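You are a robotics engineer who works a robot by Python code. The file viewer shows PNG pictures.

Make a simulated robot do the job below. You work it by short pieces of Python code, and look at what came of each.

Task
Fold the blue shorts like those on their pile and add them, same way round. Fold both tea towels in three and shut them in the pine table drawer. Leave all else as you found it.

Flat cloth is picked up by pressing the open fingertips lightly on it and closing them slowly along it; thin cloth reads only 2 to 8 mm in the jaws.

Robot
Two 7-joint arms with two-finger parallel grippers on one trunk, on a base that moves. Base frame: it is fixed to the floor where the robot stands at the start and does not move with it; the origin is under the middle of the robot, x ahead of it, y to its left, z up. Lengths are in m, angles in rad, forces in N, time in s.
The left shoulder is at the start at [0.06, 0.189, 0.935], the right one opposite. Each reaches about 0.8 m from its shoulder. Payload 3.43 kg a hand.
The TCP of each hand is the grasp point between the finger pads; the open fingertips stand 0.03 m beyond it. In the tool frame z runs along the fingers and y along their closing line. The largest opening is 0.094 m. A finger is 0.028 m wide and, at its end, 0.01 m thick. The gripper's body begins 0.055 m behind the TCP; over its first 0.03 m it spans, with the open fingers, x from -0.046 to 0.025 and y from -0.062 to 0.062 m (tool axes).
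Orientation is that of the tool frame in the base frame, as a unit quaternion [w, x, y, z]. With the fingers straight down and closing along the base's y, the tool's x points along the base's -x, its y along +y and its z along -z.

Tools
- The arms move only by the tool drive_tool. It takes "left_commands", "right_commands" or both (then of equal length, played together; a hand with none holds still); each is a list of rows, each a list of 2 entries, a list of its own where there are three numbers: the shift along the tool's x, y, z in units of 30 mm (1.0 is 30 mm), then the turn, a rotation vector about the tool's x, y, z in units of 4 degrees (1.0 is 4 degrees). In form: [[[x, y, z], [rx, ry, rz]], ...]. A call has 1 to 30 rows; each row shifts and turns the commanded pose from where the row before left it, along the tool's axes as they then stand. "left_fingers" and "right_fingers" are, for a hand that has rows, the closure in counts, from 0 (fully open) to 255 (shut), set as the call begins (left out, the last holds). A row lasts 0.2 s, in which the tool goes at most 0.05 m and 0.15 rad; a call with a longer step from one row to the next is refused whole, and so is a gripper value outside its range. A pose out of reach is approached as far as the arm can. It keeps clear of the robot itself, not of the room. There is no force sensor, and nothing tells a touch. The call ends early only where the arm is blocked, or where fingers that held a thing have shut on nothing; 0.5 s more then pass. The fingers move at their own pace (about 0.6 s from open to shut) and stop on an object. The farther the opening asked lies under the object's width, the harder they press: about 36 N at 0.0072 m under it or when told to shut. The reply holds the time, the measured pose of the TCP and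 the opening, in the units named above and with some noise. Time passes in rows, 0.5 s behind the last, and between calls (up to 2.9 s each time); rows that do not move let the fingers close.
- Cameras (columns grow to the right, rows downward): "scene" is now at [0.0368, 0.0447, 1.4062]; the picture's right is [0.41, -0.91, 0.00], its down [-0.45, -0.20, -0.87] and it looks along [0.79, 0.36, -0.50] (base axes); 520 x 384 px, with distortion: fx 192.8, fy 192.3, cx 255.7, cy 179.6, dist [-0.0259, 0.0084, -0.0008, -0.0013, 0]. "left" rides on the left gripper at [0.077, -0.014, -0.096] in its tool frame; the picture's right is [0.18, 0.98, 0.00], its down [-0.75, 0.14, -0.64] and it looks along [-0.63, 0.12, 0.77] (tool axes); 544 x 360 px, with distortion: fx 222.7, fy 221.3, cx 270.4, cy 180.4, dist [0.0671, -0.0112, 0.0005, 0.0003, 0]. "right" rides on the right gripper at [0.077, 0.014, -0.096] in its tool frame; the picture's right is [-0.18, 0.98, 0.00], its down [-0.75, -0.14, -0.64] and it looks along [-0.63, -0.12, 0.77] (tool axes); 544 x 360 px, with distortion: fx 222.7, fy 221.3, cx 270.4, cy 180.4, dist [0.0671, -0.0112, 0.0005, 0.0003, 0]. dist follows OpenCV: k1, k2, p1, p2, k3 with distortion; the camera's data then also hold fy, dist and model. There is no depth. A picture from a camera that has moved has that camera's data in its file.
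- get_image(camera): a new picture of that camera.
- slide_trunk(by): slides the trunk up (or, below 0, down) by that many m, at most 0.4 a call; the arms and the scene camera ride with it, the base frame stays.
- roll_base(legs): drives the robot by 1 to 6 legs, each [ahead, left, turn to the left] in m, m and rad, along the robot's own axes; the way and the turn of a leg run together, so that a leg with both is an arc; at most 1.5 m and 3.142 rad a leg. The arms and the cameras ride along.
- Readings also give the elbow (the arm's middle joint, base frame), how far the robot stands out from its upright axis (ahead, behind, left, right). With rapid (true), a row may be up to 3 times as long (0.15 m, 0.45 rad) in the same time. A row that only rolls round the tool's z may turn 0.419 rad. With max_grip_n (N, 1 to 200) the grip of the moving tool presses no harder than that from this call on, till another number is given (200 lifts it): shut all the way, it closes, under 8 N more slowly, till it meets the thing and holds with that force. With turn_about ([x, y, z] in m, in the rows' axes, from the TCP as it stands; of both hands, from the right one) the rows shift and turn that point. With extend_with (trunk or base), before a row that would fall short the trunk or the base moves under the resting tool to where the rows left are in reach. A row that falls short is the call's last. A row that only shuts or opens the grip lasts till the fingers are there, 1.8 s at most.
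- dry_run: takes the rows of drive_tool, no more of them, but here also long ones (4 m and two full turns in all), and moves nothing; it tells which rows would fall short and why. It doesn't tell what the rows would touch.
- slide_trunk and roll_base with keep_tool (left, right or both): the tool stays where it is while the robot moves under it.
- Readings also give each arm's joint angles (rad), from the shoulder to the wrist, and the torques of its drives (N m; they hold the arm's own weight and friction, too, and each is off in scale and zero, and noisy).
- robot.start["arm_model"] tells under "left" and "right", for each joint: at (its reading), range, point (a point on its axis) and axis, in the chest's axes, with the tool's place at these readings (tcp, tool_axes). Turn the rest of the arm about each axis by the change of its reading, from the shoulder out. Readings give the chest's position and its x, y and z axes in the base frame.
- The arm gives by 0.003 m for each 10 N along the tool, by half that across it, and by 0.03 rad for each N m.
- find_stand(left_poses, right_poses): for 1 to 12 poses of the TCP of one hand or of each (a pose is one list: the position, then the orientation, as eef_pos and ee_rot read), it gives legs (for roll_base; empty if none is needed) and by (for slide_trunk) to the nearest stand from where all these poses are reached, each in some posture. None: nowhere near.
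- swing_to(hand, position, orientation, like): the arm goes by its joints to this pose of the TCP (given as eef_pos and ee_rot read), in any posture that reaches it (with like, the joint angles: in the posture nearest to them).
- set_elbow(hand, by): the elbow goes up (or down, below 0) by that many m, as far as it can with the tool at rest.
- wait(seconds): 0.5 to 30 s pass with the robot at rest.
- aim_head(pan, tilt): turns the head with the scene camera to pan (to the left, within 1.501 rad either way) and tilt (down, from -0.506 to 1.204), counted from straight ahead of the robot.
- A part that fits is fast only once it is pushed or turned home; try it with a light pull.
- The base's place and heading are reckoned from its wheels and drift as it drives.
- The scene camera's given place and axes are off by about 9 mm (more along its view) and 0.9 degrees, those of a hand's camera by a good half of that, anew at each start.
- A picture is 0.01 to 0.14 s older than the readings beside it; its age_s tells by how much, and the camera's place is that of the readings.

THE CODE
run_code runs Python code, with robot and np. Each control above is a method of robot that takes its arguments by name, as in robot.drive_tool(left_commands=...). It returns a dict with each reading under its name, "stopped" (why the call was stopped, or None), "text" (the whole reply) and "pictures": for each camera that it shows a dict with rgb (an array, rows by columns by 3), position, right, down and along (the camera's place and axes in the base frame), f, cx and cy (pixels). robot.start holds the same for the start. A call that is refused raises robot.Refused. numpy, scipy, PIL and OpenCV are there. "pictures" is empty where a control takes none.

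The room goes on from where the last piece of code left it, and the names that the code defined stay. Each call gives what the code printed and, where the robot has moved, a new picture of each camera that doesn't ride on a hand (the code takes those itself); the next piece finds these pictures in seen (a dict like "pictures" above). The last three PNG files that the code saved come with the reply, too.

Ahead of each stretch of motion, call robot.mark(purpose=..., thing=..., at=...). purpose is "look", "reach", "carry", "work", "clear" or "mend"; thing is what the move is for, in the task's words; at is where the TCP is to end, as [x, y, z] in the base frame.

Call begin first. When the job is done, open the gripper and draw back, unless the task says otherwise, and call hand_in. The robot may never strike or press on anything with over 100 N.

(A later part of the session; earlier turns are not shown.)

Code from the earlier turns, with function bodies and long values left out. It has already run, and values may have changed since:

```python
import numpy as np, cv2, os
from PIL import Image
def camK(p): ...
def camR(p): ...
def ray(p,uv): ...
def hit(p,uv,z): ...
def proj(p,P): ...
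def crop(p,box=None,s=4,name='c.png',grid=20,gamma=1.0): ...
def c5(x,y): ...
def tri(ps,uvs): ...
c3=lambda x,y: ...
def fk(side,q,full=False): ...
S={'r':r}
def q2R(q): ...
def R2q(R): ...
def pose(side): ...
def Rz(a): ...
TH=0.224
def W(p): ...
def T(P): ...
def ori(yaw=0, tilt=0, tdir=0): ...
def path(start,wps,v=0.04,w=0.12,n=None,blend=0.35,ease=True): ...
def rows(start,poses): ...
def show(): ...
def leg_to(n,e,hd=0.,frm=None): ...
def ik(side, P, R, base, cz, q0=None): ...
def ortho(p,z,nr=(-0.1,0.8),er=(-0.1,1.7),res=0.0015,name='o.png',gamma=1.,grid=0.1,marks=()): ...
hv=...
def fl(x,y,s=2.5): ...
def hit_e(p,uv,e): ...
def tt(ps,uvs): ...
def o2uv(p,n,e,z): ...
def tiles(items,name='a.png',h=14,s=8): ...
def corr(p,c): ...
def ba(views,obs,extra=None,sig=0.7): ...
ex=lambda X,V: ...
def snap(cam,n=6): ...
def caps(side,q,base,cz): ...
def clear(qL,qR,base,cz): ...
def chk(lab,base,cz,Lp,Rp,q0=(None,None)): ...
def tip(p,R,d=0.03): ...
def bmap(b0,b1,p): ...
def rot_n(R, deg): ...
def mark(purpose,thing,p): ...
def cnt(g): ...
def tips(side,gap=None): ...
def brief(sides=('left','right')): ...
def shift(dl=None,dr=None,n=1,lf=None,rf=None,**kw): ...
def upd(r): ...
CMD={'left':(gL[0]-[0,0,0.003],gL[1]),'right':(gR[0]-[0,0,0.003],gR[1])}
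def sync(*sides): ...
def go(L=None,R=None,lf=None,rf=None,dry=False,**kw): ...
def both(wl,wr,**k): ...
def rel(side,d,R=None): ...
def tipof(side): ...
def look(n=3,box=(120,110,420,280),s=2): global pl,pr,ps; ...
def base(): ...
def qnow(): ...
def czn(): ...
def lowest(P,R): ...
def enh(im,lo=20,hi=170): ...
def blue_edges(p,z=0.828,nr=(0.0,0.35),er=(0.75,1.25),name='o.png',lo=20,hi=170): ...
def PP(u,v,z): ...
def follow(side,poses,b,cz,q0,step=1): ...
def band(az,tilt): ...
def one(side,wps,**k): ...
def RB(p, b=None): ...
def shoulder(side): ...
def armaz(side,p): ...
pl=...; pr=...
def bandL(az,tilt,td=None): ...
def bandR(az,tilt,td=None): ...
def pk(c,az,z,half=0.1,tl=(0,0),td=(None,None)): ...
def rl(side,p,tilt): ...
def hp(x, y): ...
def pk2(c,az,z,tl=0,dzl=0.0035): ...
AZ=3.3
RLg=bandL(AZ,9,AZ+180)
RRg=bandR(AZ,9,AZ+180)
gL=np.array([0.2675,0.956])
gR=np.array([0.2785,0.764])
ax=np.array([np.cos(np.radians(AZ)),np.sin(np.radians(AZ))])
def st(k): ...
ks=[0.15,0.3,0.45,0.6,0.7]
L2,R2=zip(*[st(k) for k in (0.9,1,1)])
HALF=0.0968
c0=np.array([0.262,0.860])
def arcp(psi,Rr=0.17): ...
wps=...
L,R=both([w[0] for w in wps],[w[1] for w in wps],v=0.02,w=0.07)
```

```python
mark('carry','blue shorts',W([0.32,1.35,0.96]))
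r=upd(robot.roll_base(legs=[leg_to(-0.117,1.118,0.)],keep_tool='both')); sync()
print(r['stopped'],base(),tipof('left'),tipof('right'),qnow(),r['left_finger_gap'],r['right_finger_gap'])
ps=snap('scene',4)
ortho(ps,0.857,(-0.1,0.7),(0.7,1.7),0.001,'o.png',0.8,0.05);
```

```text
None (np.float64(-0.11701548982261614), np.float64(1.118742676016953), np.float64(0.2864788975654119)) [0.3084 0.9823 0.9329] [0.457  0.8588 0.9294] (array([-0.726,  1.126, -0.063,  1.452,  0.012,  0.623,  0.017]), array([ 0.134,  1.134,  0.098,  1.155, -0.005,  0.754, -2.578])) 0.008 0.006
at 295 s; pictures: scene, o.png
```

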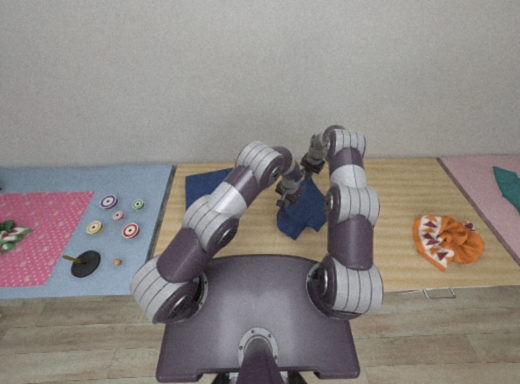

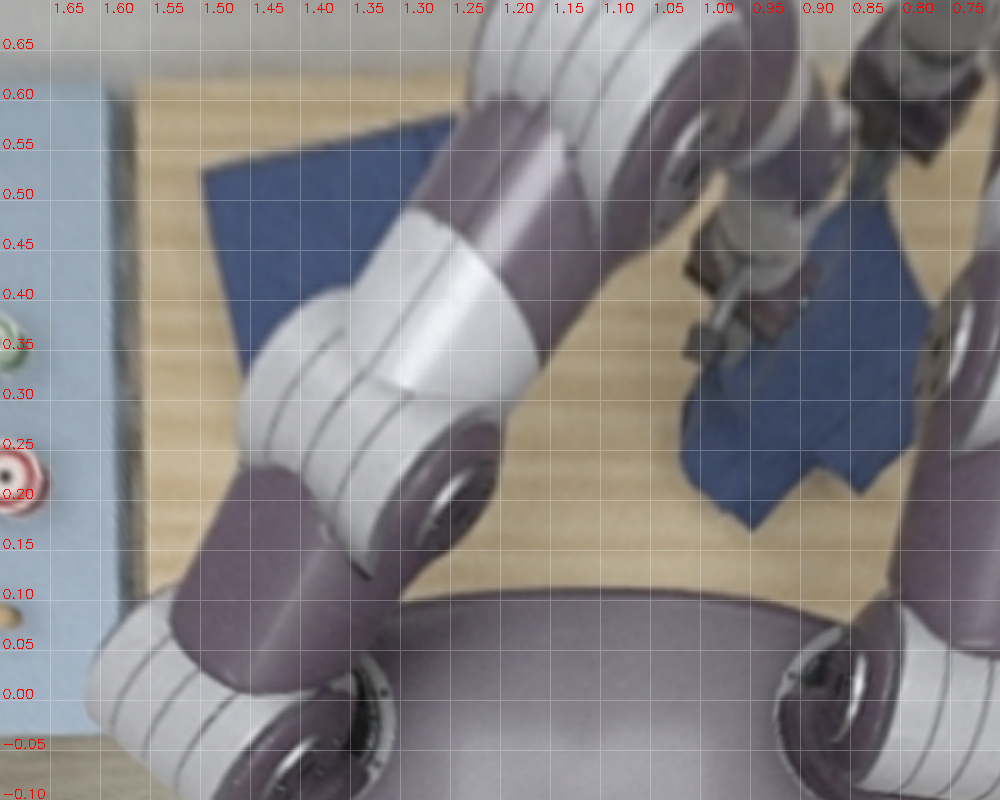

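```python
b0=base(); cc=(tipof('left')+tipof('right'))[:2]/2; d=tipof('left')-tipof('right'); psi=np.degrees(np.arctan2(d[1],d[0]))-90
R2=lambda a:Rz(np.radians(a))[:2,:2]
relc=R2(-b0[2])@(cc-np.array(b0[:2])); dpsi=psi-b0[2]; print(relc,dpsi)
stands=[]
for c,az in (((0.425,1.02),68),((0.434,1.19),89),((0.424,1.366),103)):
    h=az-dpsi; bp=np.array(c)-R2(h)@relc; stands.append((bp[0],bp[1],h))
prev=b0
for s in stands:
    for k in (0.33,0.66,1):
        b=np.array(prev)*(1-k)+np.array(s)*k
        leg=R2(-b[2])@(np.array([0.0,1.505])-b[:2]); 
        mast=max((b[:2]+R2(b[2])@np.array(p))[0] for p in ((-0.14,-0.08),(-0.14,0.08)))
        print(b.round(3),'leg rel',leg.round(3),'mast n %.3f'%mast)
    prev=s
```

```text
[ 0.4987 -0.2007] 49.9908462154744
[-0.115  1.098  6.135] leg rel [0.158 0.392] mast n -0.246
[-0.113  1.078 11.983] leg rel [0.199 0.394] mast n -0.234
[-0.111  1.057 18.009] leg rel [0.244 0.392] mast n -0.220
[-0.101  1.049 24.939] leg rel [0.284 0.371] mast n -0.194
[-0.091  1.04  31.869] leg rel [0.322 0.347] mast n -0.167
[-0.08   1.032 39.009] leg rel [0.36  0.317] mast n -0.138
[-0.065  1.051 43.629] leg rel [0.361 0.284] mast n -0.112
[-0.051  1.069 48.249] leg rel [0.359 0.252] mast n -0.085
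[-0.036  1.088 53.009] leg rel [0.355 0.222] mast n -0.057
at 295 s; pictures: none, as the robot has not moved
```

```python
stands=[(-0.111,1.057,18.),(-0.084,1.04,37.),(-0.06,1.12,49.)]
legs=[]; frm=S['r']['robot x, y, heading']
for s in stands:
    legs.append(leg_to(s[0],s[1],np.radians(s[2]),frm)); G=W([s[0],s[1],0]); frm=[G[0],G[1],TH+np.radians(s[2])]
print(np.round(legs,3))
r=upd(robot.roll_base(legs=legs)); sync()
print(r['stopped'],base(),tipof('left'),tipof('right'),r['left_finger_gap'],r['right_finger_gap'])
look(box=(140,100,460,320))
ortho(ps,0.857,(-0.1,0.7),(0.7,1.7),0.001,'o.png',0.8,0.05);
```

```text
[[-0.004 -0.062  0.309]
 [ 0.016 -0.028  0.332]
 [ 0.072  0.042  0.209]]
STOPPED: stopped in leg 3: the robot was blocked (the scanner: something stands in the base's way); the commanded pose is now the measured one
>> stopped in leg 3: the robot was blocked (the scanner: something stands in the base's way); the commanded pose is now the measured one
stopped in leg 3: the robot was blocked (the scanner: something stands in the base's way); the commanded pose is now the measured one (np.float64(-0.06719803933215711), np.float64(1.0961112459554068), np.float64(46.18039828754436)) [0.3273 1.3067 0.9322] [0.5193 1.3283 0.9298] 0.0076 0.006
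at 303 s; pictures: scene, h.png, a.png, o.png
```

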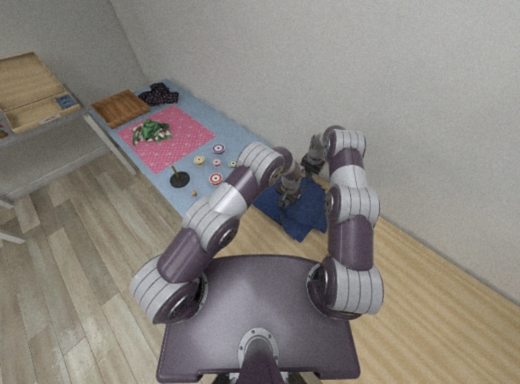

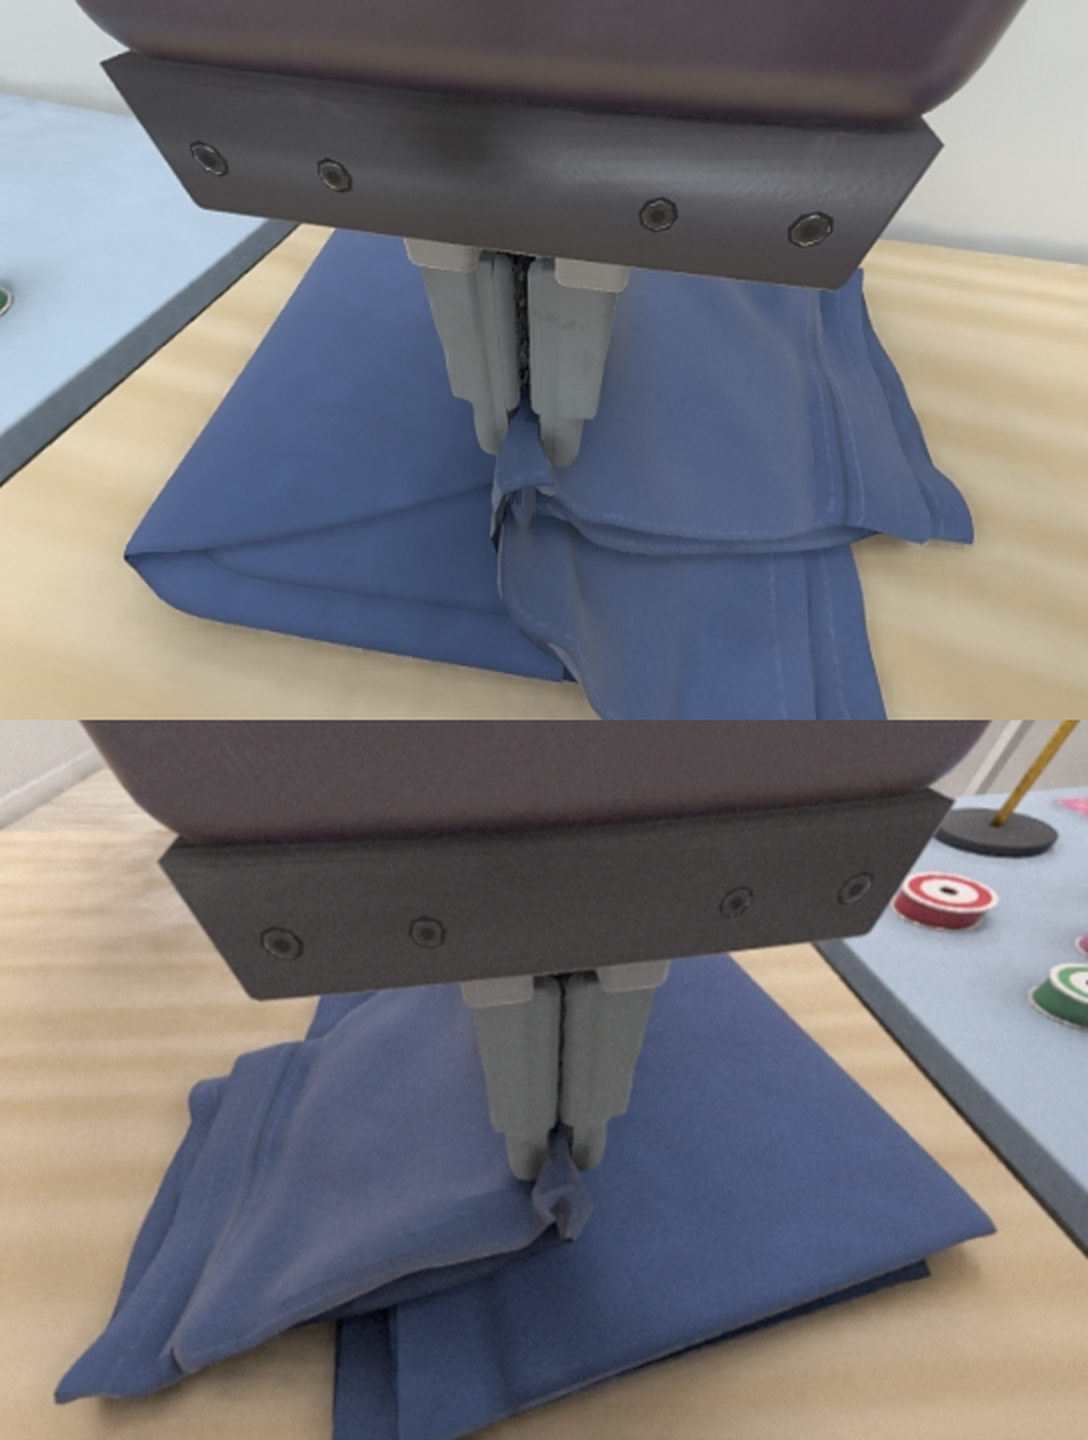

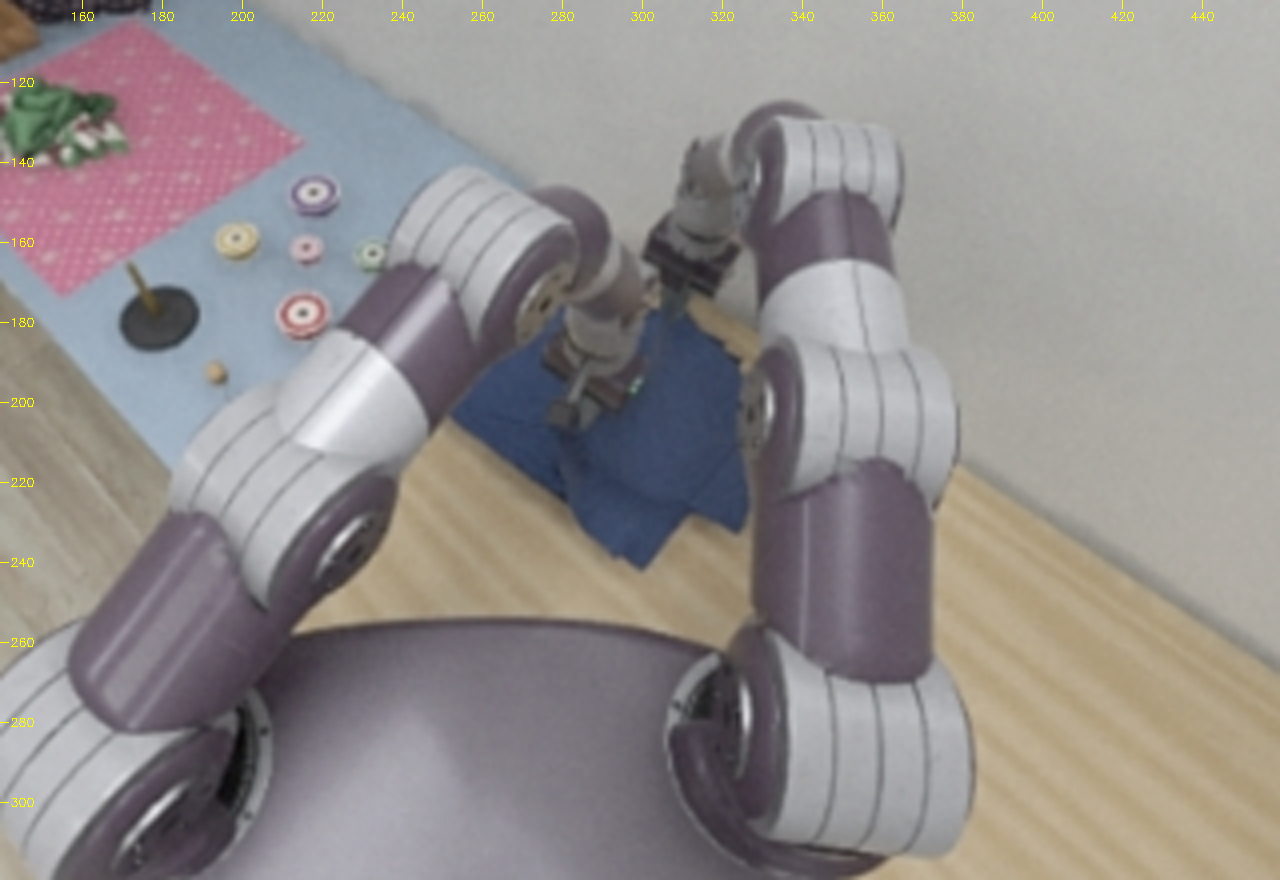

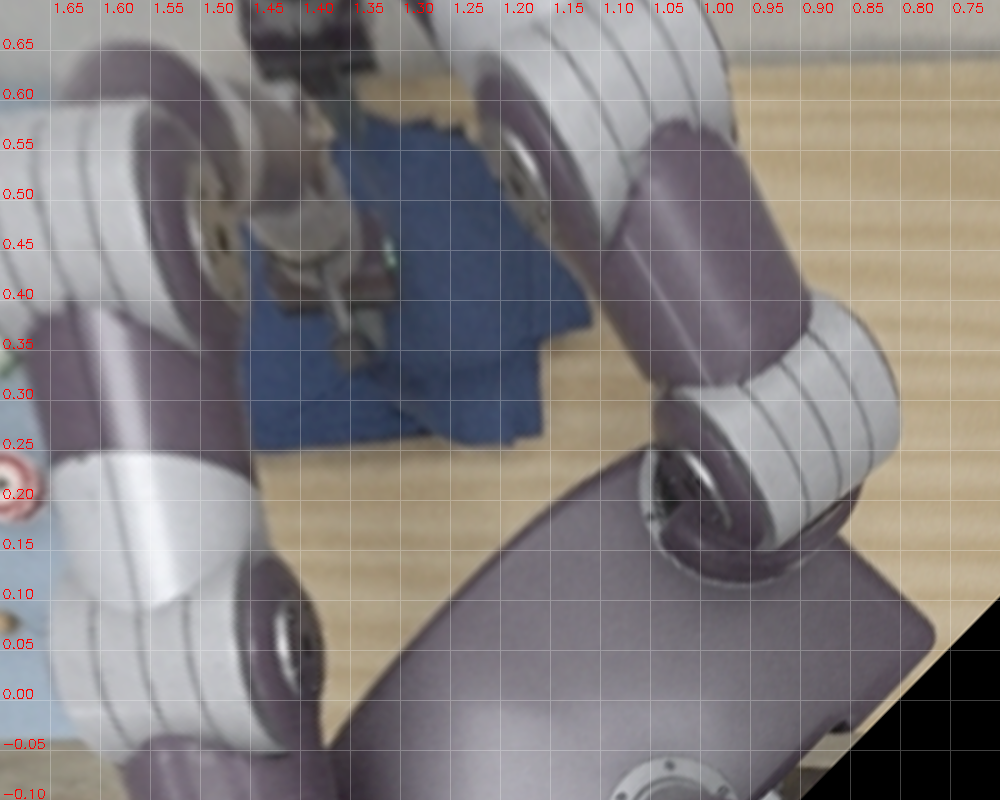

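```python
print(base(),czn(),tipof('left'),tipof('right'),qnow())
for nm,(x,y) in (('FL',(997,1232)),('R left edge',(728,955)),('R far edge',(500,1415)),('NL',(125,555)),('L left edge',(333,232))):
    p,uv=hp(x,y); print(nm,[T(hit(p,uv,z)[0]).round(3) for z in (0.845,0.855,0.865)])
ims=[]
for p,z in ((pl,0.857),(pr,0.853)):
    ortho(p,z,(0.2,0.68),(1.05,1.6),0.0007,'o.png',0.8,0.05); ims.append(np.array(Image.open('o.png')))
Image.fromarray(np.hstack(ims)).save('o.png')
```

```text
(np.float64(-0.06719803933215711), np.float64(1.0961112459554068), np.float64(46.18039828754436)) 1.2525 [0.3273 1.3067 0.9322] [0.5193 1.3283 0.9298] (array([-0.726,  1.127, -0.061,  1.445,  0.01 ,  0.632,  0.017]), array([ 0.134,  1.134,  0.098,  1.155, -0.005,  0.754, -2.578]))
FL [array([0.525, 1.536, 0.845]), array([0.528, 1.526, 0.855]), array([0.532, 1.516, 0.865])]
R left edge [array([0.301, 1.487, 0.845]), array([0.315, 1.48 , 0.855]), array([0.329, 1.472, 0.865])]
R far edge [array([0.581, 1.309, 0.845]), array([0.582, 1.31 , 0.855]), array([0.583, 1.31 , 0.865])]
NL [array([0.267, 1.473, 0.845]), array([0.267, 1.464, 0.855]), array([0.266, 1.455, 0.865])]
L left edge [array([0.507, 1.534, 0.845]), array([0.495, 1.522, 0.855]), array([0.483, 1.51 , 0.865])]
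at 303 s; pictures: o.png
```

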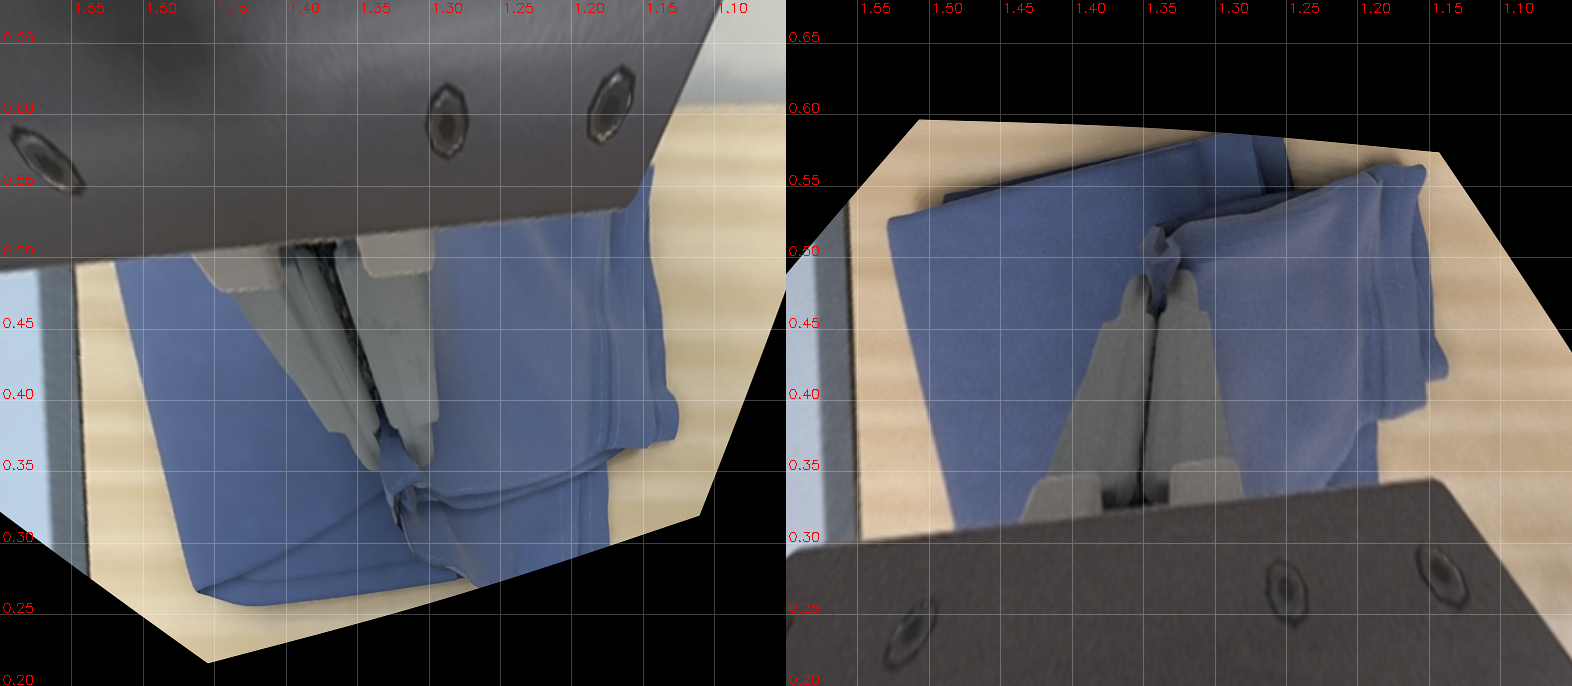

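```python
def pk3(c,az,z,tr,tl=0,dzl=0.0035):
    a=np.radians(az); l=np.array([-np.sin(a),np.cos(a)])
    pL=np.r_[np.array(c)+l*HALF,z+dzl]; pR=np.r_[np.array(c)-l*HALF,z]
    return tip(pL,bandL(az,tl,az+180)),tip(pR,bandR(az,tr,armaz('right',pR)-12))
wps=[pk3((0.432,1.365),100,0.928,7),pk3((0.421,1.42),104,0.905,14),pk3((0.404,1.470),103.5,0.879,20,5)]
L,R=both([w[0] for w in wps],[w[1] for w in wps],v=0.016,w=0.06)
q=qnow(); b0=base()
chk('B',b0,czn(),*wps[-1],q); chk('C',b0,czn(),*pk3((0.396,1.505),103.5,0.874,27,5),q)
ok=go(L,R,dry=True); print(ok,len(L))
if ok:
    mark('carry','blue shorts',L[-1][0])
    print(go(L,R)); brief()
    look(box=(140,100,460,320))
```

```text
B L err 0.000 0.00 [-0.4   1.32 -0.08  1.24  0.14  0.67 -0.28] R err 0.000 0.00 [-0.12  1.43  0.04  0.83 -0.17  0.5  -2.31] clear (0.033, 0.241)
C L err 0.000 0.00 [-0.34  1.37 -0.09  1.19  0.13  0.71 -0.34] R err 0.000 0.00 [-0.18  1.46  0.08  0.77 -0.31  0.39 -2.14] clear (0.03, 0.251)
True 13
True
left tcp [0.3091 1.4502 0.9133] lowest tip z 0.8830 gap 0.0076 tq [1.74, -17.61, -7.18, -2.64, -0.15, 0.01, 0.3]
right tcp [0.4894 1.4865 0.9078] lowest tip z 0.8748 gap 0.006 tq [-0.14, -20.49, -11.65, -6.32, -0.1, -0.82, -0.16]
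at 306 s; pictures: scene, h.png, a.png
```

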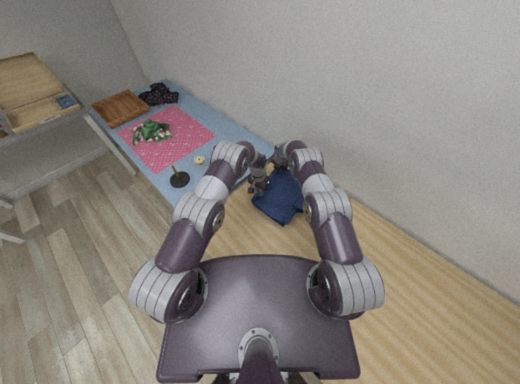

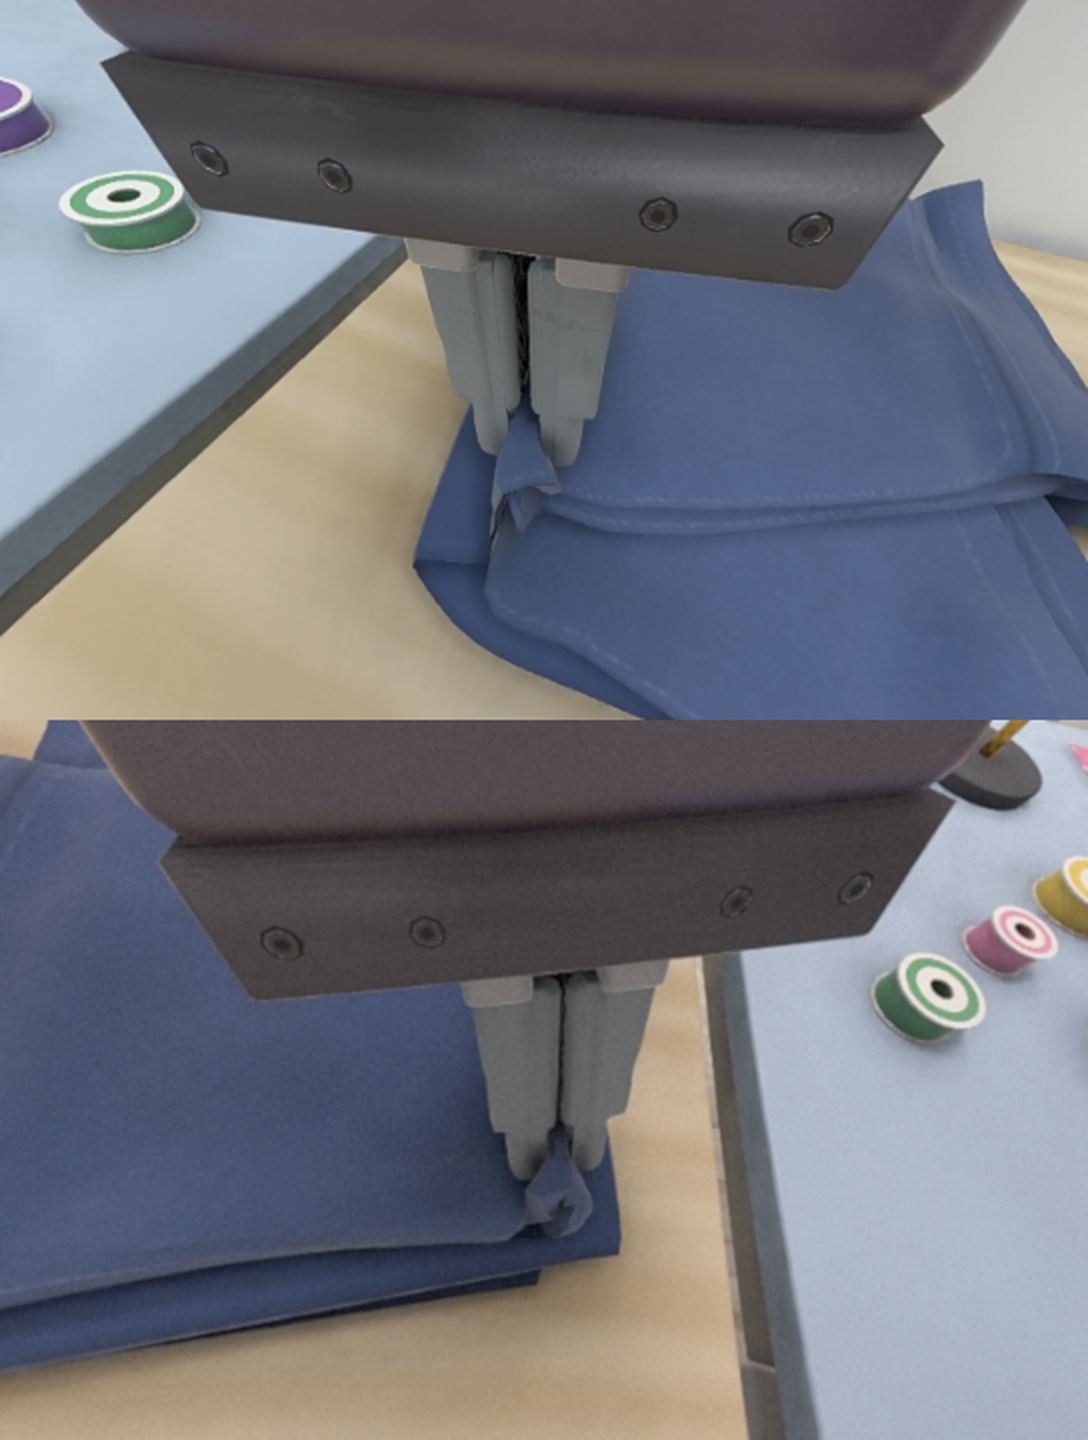

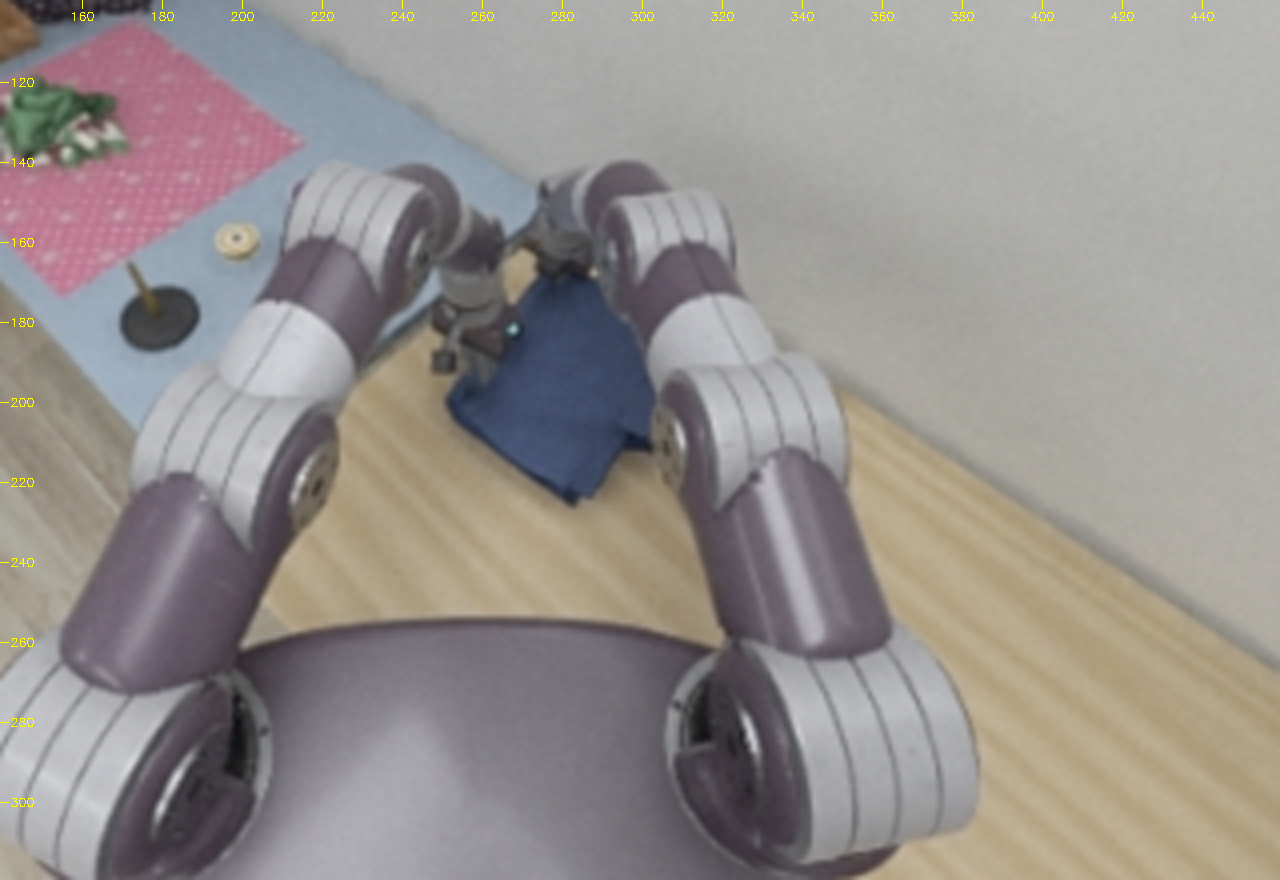

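```python
for nm,(x,y) in (('FL',(619,1254)),('far edge',(5,1370)),('NL',(415,566)),('our far edge',(10,1305)),('our far edge2',(500,1240))):
    p,uv=hp(x,y); print(nm,[T(hit(p,uv,z)[0]).round(3) for z in (0.845,0.855,0.865,0.875)])
ims=[]
for p,z in ((pl,0.868),(pr,0.864),(ps,0.864)):
    ortho(p,z,(0.2,0.68),(1.15,1.6),0.0008,'o.png',0.8,0.05); ims.append(np.array(Image.open('o.png')))
Image.fromarray(np.hstack(ims)).save('o.png')
```

```text
FL [array([0.525, 1.532, 0.845]), array([0.525, 1.529, 0.855]), array([0.526, 1.525, 0.865]), array([0.527, 1.522, 0.875])]
far edge [array([0.568, 1.36 , 0.845]), array([0.567, 1.366, 0.855]), array([0.565, 1.372, 0.865]), array([0.563, 1.379, 0.875])]
NL [array([0.266, 1.468, 0.845]), array([0.264, 1.466, 0.855]), array([0.262, 1.463, 0.865]), array([0.261, 1.46 , 0.875])]
our far edge [array([0.553, 1.353, 0.845]), array([0.552, 1.36 , 0.855]), array([0.551, 1.366, 0.865]), array([0.551, 1.373, 0.875])]
our far edge2 [array([0.525, 1.487, 0.845]), array([0.525, 1.486, 0.855]), array([0.526, 1.485, 0.865]), array([0.527, 1.484, 0.875])]
at 306 s; pictures: o.png
```

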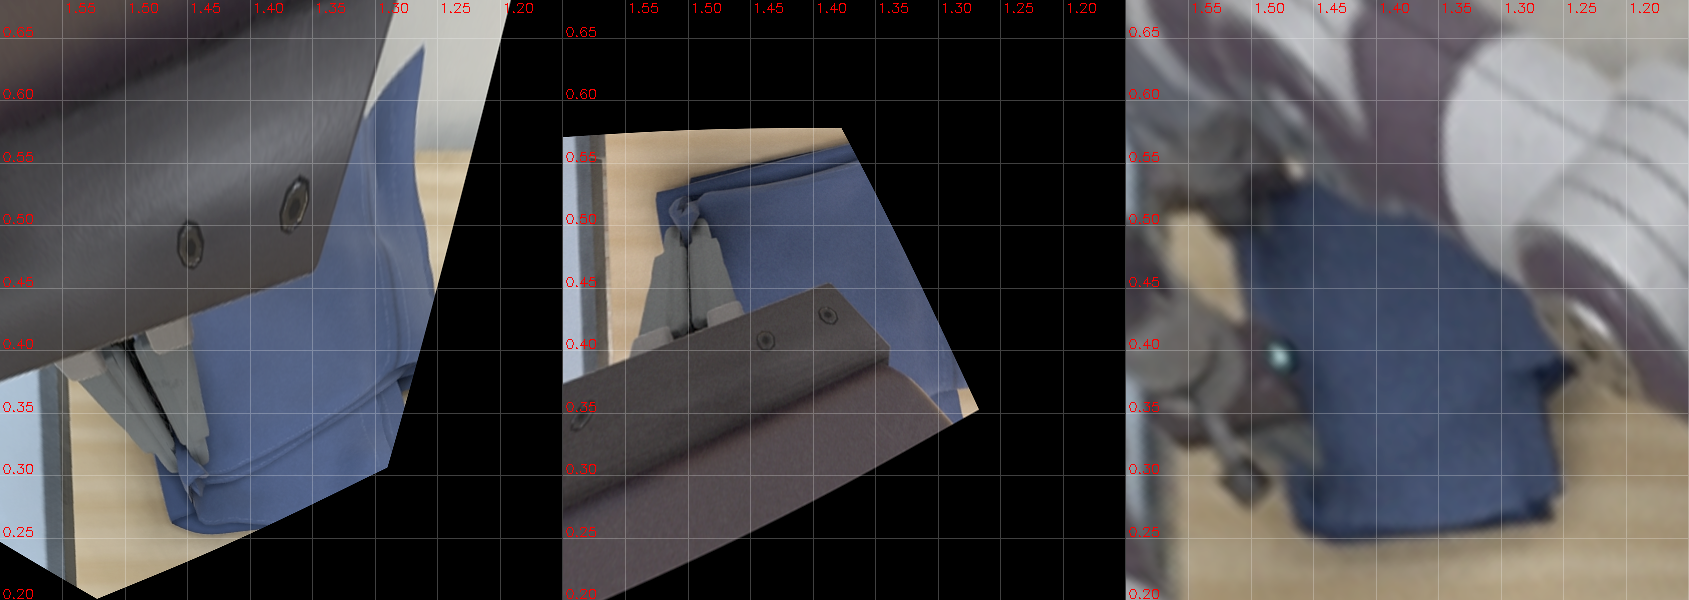

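```python
w1=pk3((0.408,1.476),103.5,0.870,21,5,0.002)
L,R=both([w1[0]],[w1[1]],n=3)
mark('carry','blue shorts',w1[0][0])
go(L,R); brief()
w2=pk3((0.401,1.504),103.5,0.8745,26,3,0.0)
L,R=both([w2[0]],[w2[1]],n=4)
assert go(L,R,dry=True)
mark('clear','blue shorts',w2[0][0])
go(L,R,lf=cnt(0.04),rf=cnt(0.04)); brief()
look(box=(140,100,460,320))
```

```text
right off aim by [-0.0019 -0.0012  0.0031]
left tcp [0.3119 1.4559 0.9042] lowest tip z 0.8739 gap 0.0076 tq [1.47, -16.57, -8.11, -3.71, -0.02, -0.32, 0.28]
right tcp [0.4919 1.4906 0.9011] lowest tip z 0.8681 gap 0.006 tq [0.37, -18.51, -10.52, -5.7, 0.01, -1.2, -0.13]
left tcp [0.3063 1.4832 0.9048] lowest tip z 0.8738 gap 0.0396 tq [0.54, -17.99, -8.56, -3.64, 0.0, -0.12, 0.28]
right tcp [0.4852 1.5181 0.902 ] lowest tip z 0.8655 gap 0.0402 tq [-0.59, -20.65, -10.5, -4.94, 0.01, -0.88, -0.02]
at 309 s; pictures: scene, h.png, a.png
```

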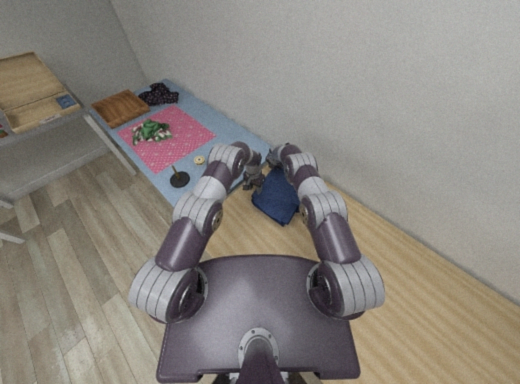

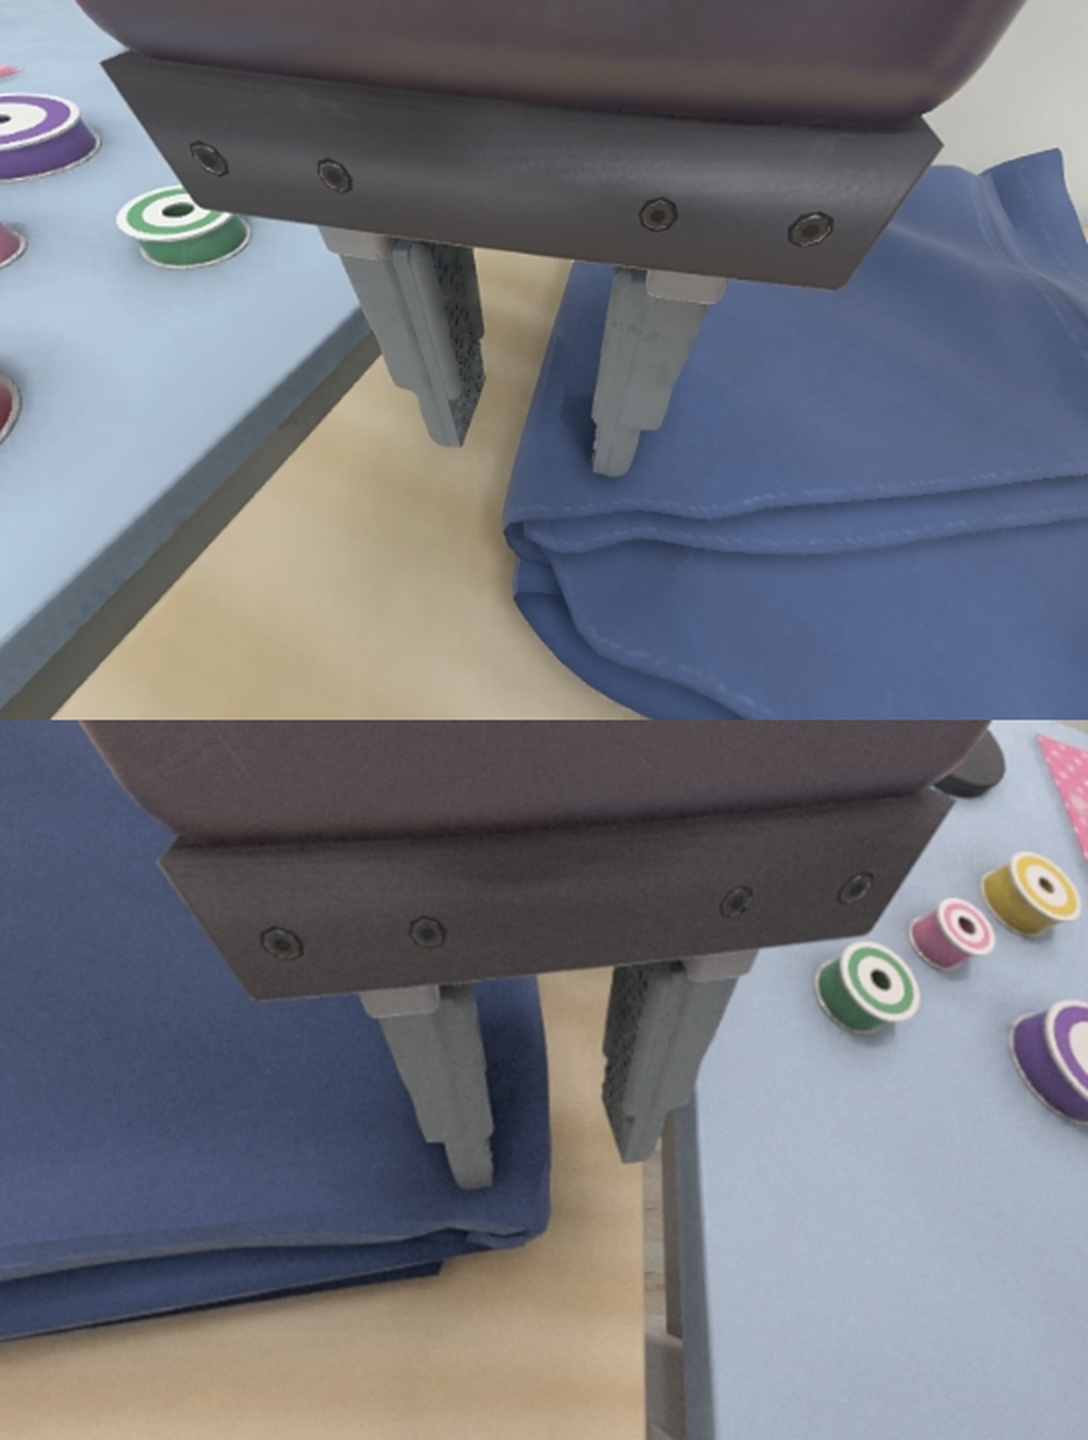

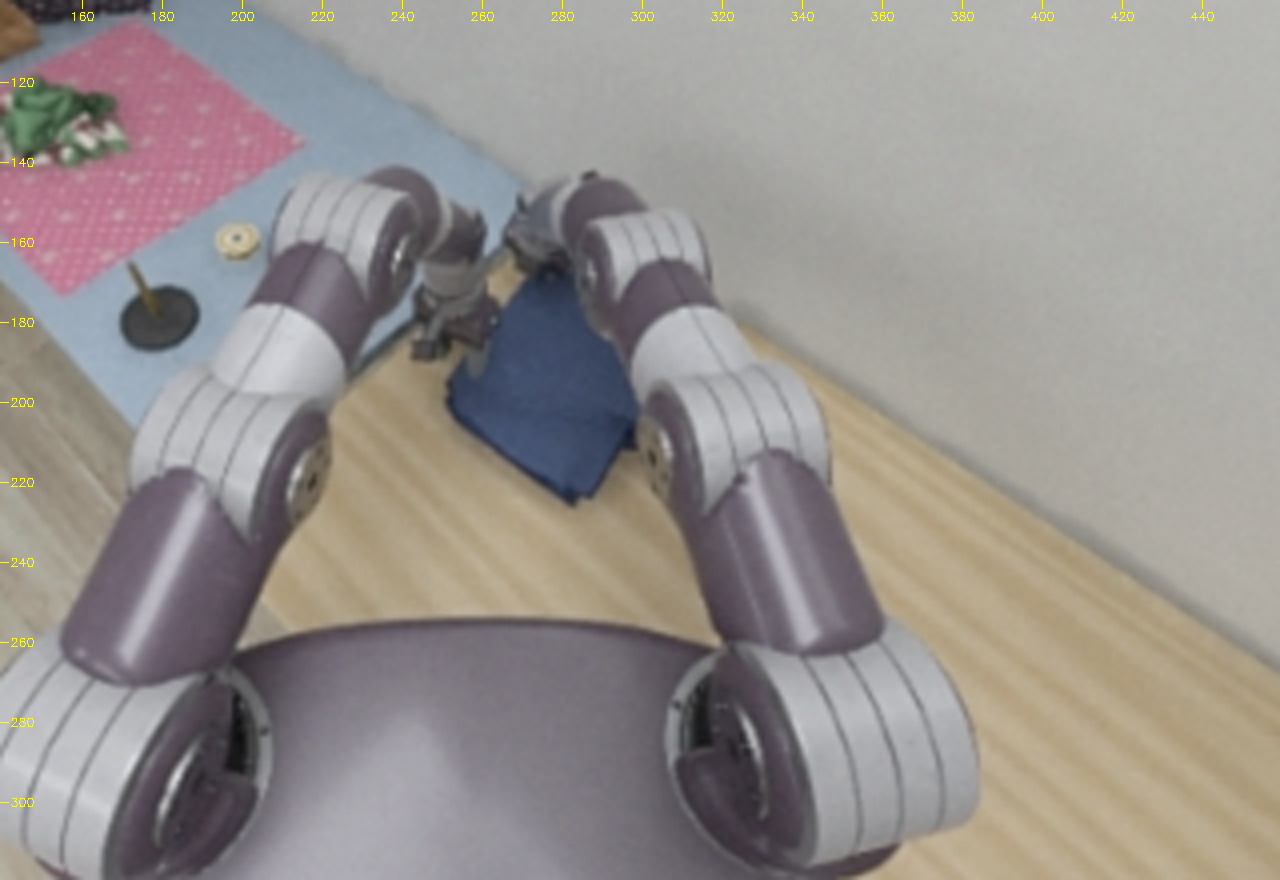

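```python
b0=base(); h=b0[2]
upL=rel('left',[0,0,0.035]) if False else tip(tipof('left')+[0,0,0.04],CMD['left'][1]); upR=tip(tipof('right')+[0,0,0.04],CMD['right'][1])
eL=tip(RB([0.40,0.27,1.03],b0),bandL(h+0,0)); eR=tip(RB([0.40,-0.27,1.03],b0),bandR(h+0,0))
mL=tip(RB([0.49,0.08,1.0],b0),bandL(h+35,0)); mR=tip(RB([0.55,-0.2,1.0],b0),bandR(h+35,10,h))
L,R=both([upL,mL,eL],[upR,mR,eR],v=0.04,w=0.13)
print(T(eL[0]),T(eR[0]),len(L))
ok=go(L,R,dry=True); print(ok)
if ok:
    mark('clear','blue shorts',eL[0])
    print(go(L,R)); brief()
    ps=snap('scene',6); crop(ps,(230,140,340,240),10,'a.png',gamma=0.7); crop(ps,(90,70,230,190),9,'b.png',gamma=0.9)
    ortho(ps,0.864,(0.15,0.68),(1.1,1.65),0.0007,'o.png',0.7,0.05)
```

```text
[0.0149 1.5717 1.06  ] [0.4046 1.1978 1.06  ] 13
True
True
left tcp [0.0136 1.5725 1.0606] lowest tip z 1.0305 gap 0.0396 tq [0.74, -11.65, -6.26, -2.9, 0.06, -0.11, 0.27]
right tcp [0.403  1.1975 1.0597] lowest tip z 1.0296 gap 0.04 tq [-0.12, -12.75, -8.15, -2.89, 0.09, -0.03, -0.1]
at 312 s; pictures: scene, a.png, b.png, o.png
```

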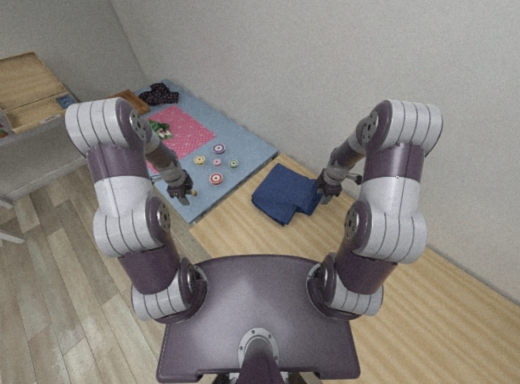

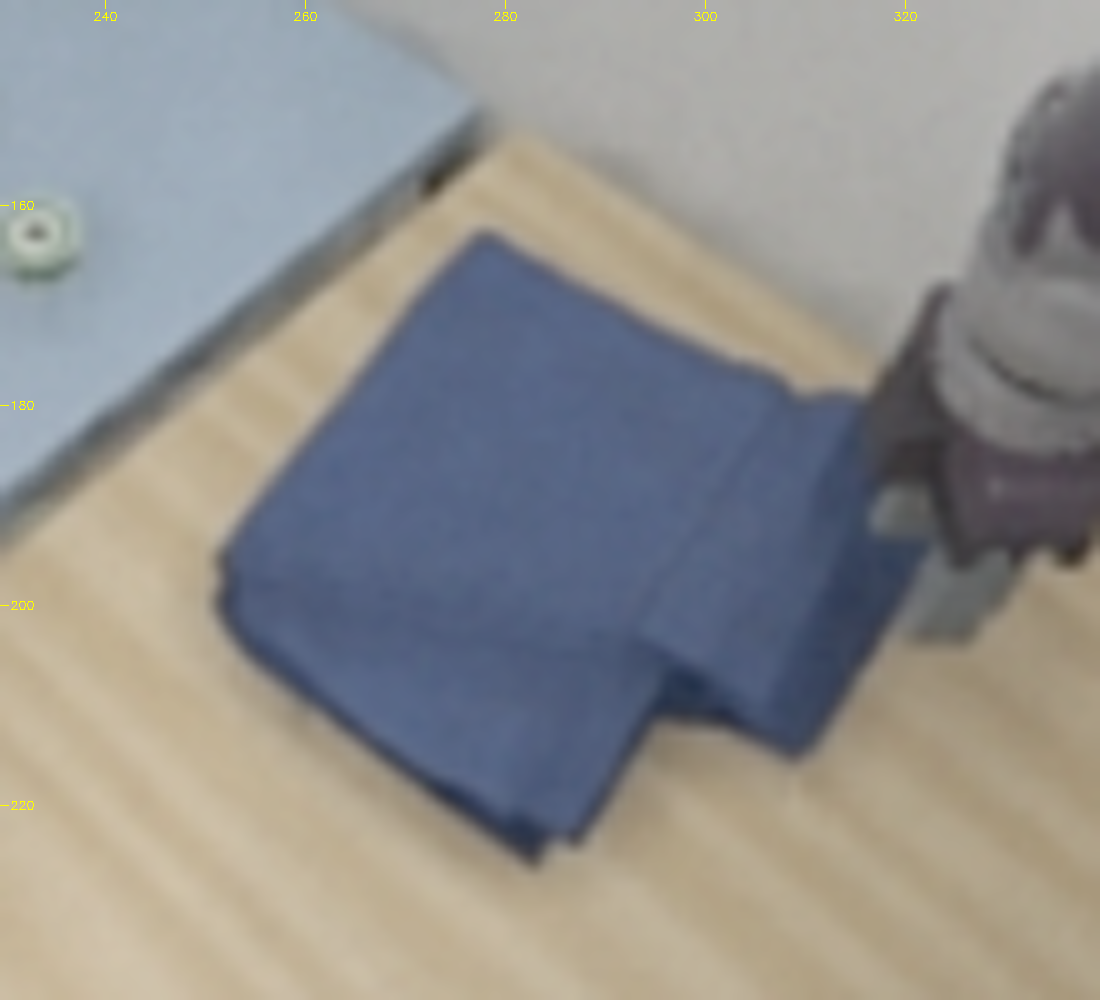

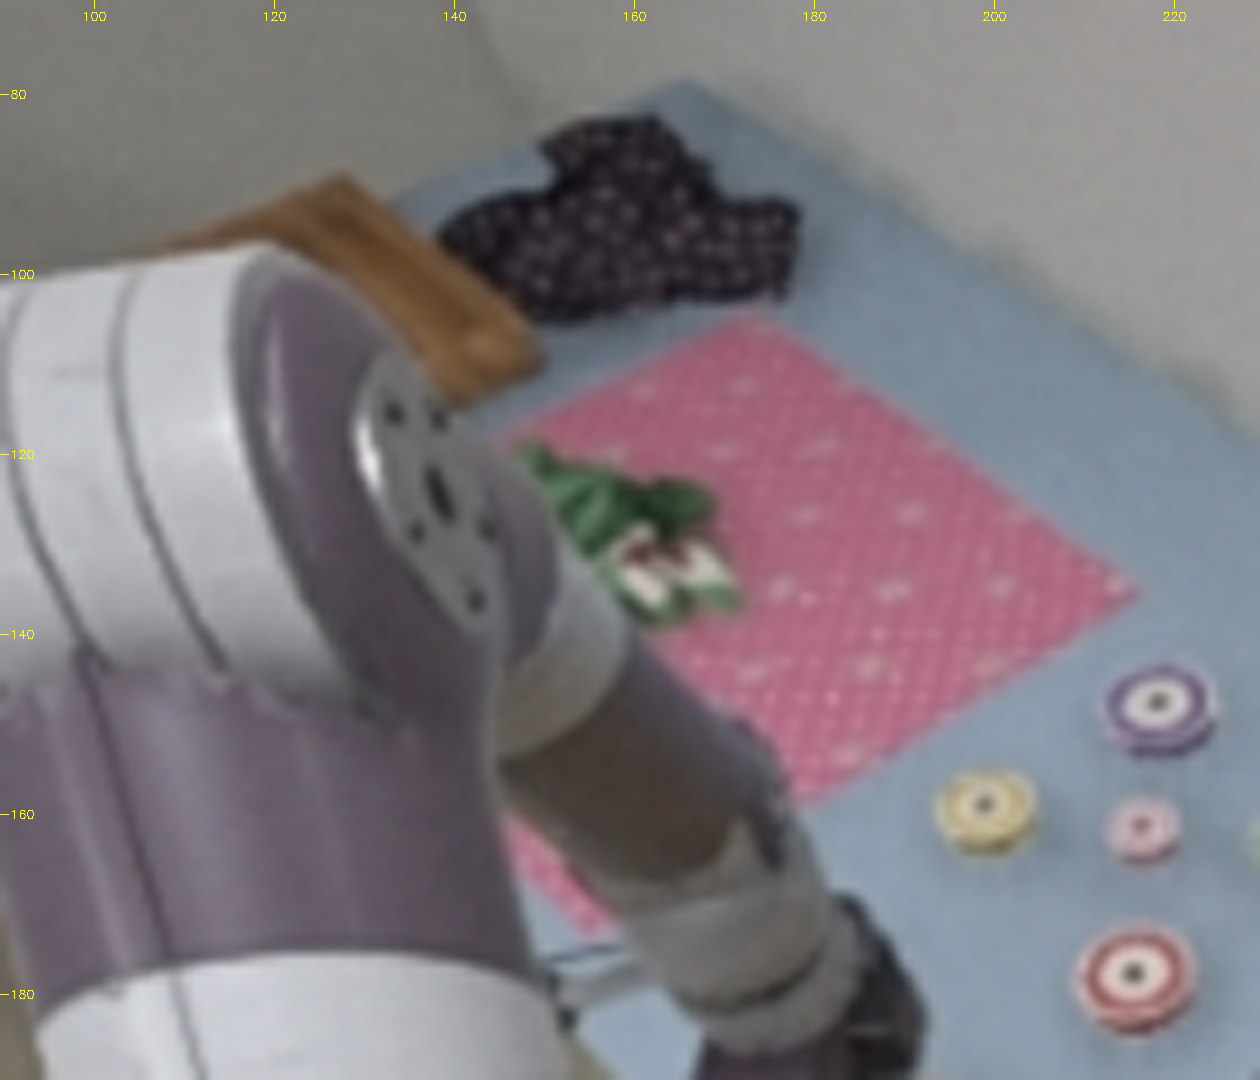

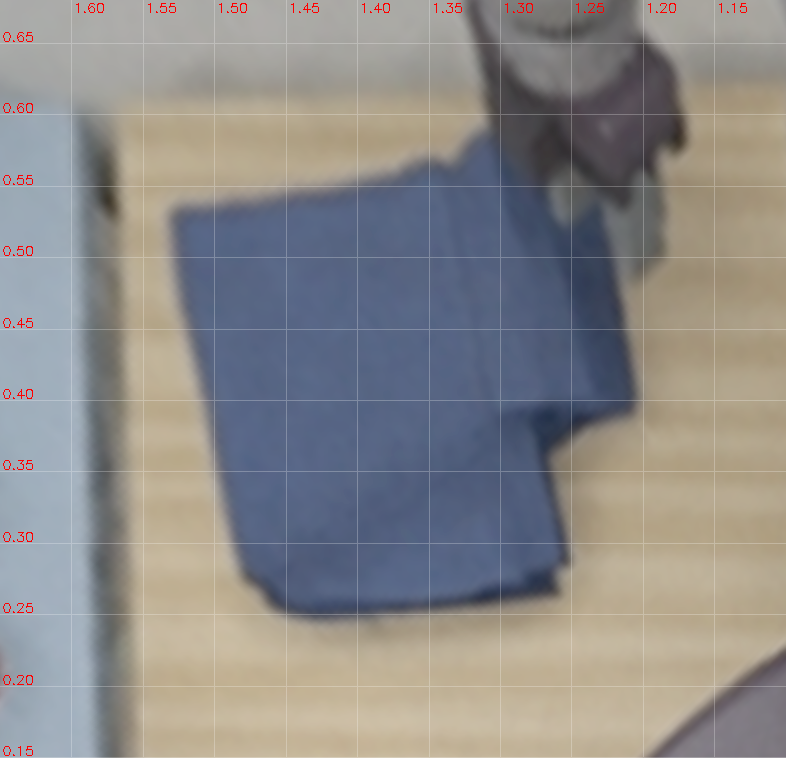

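```python
pr=snap('right',4); pl=snap('left',4)
hv(pr,'h.png',2.5,0.8); hv(pl,'h2.png',2.5,0.9)
ortho(pr,0.864,(0.15,0.68),(1.1,1.65),0.0007,'o.png',0.7,0.05);
```

```text
at 312 s; pictures: h.png, h2.png, o.png
```

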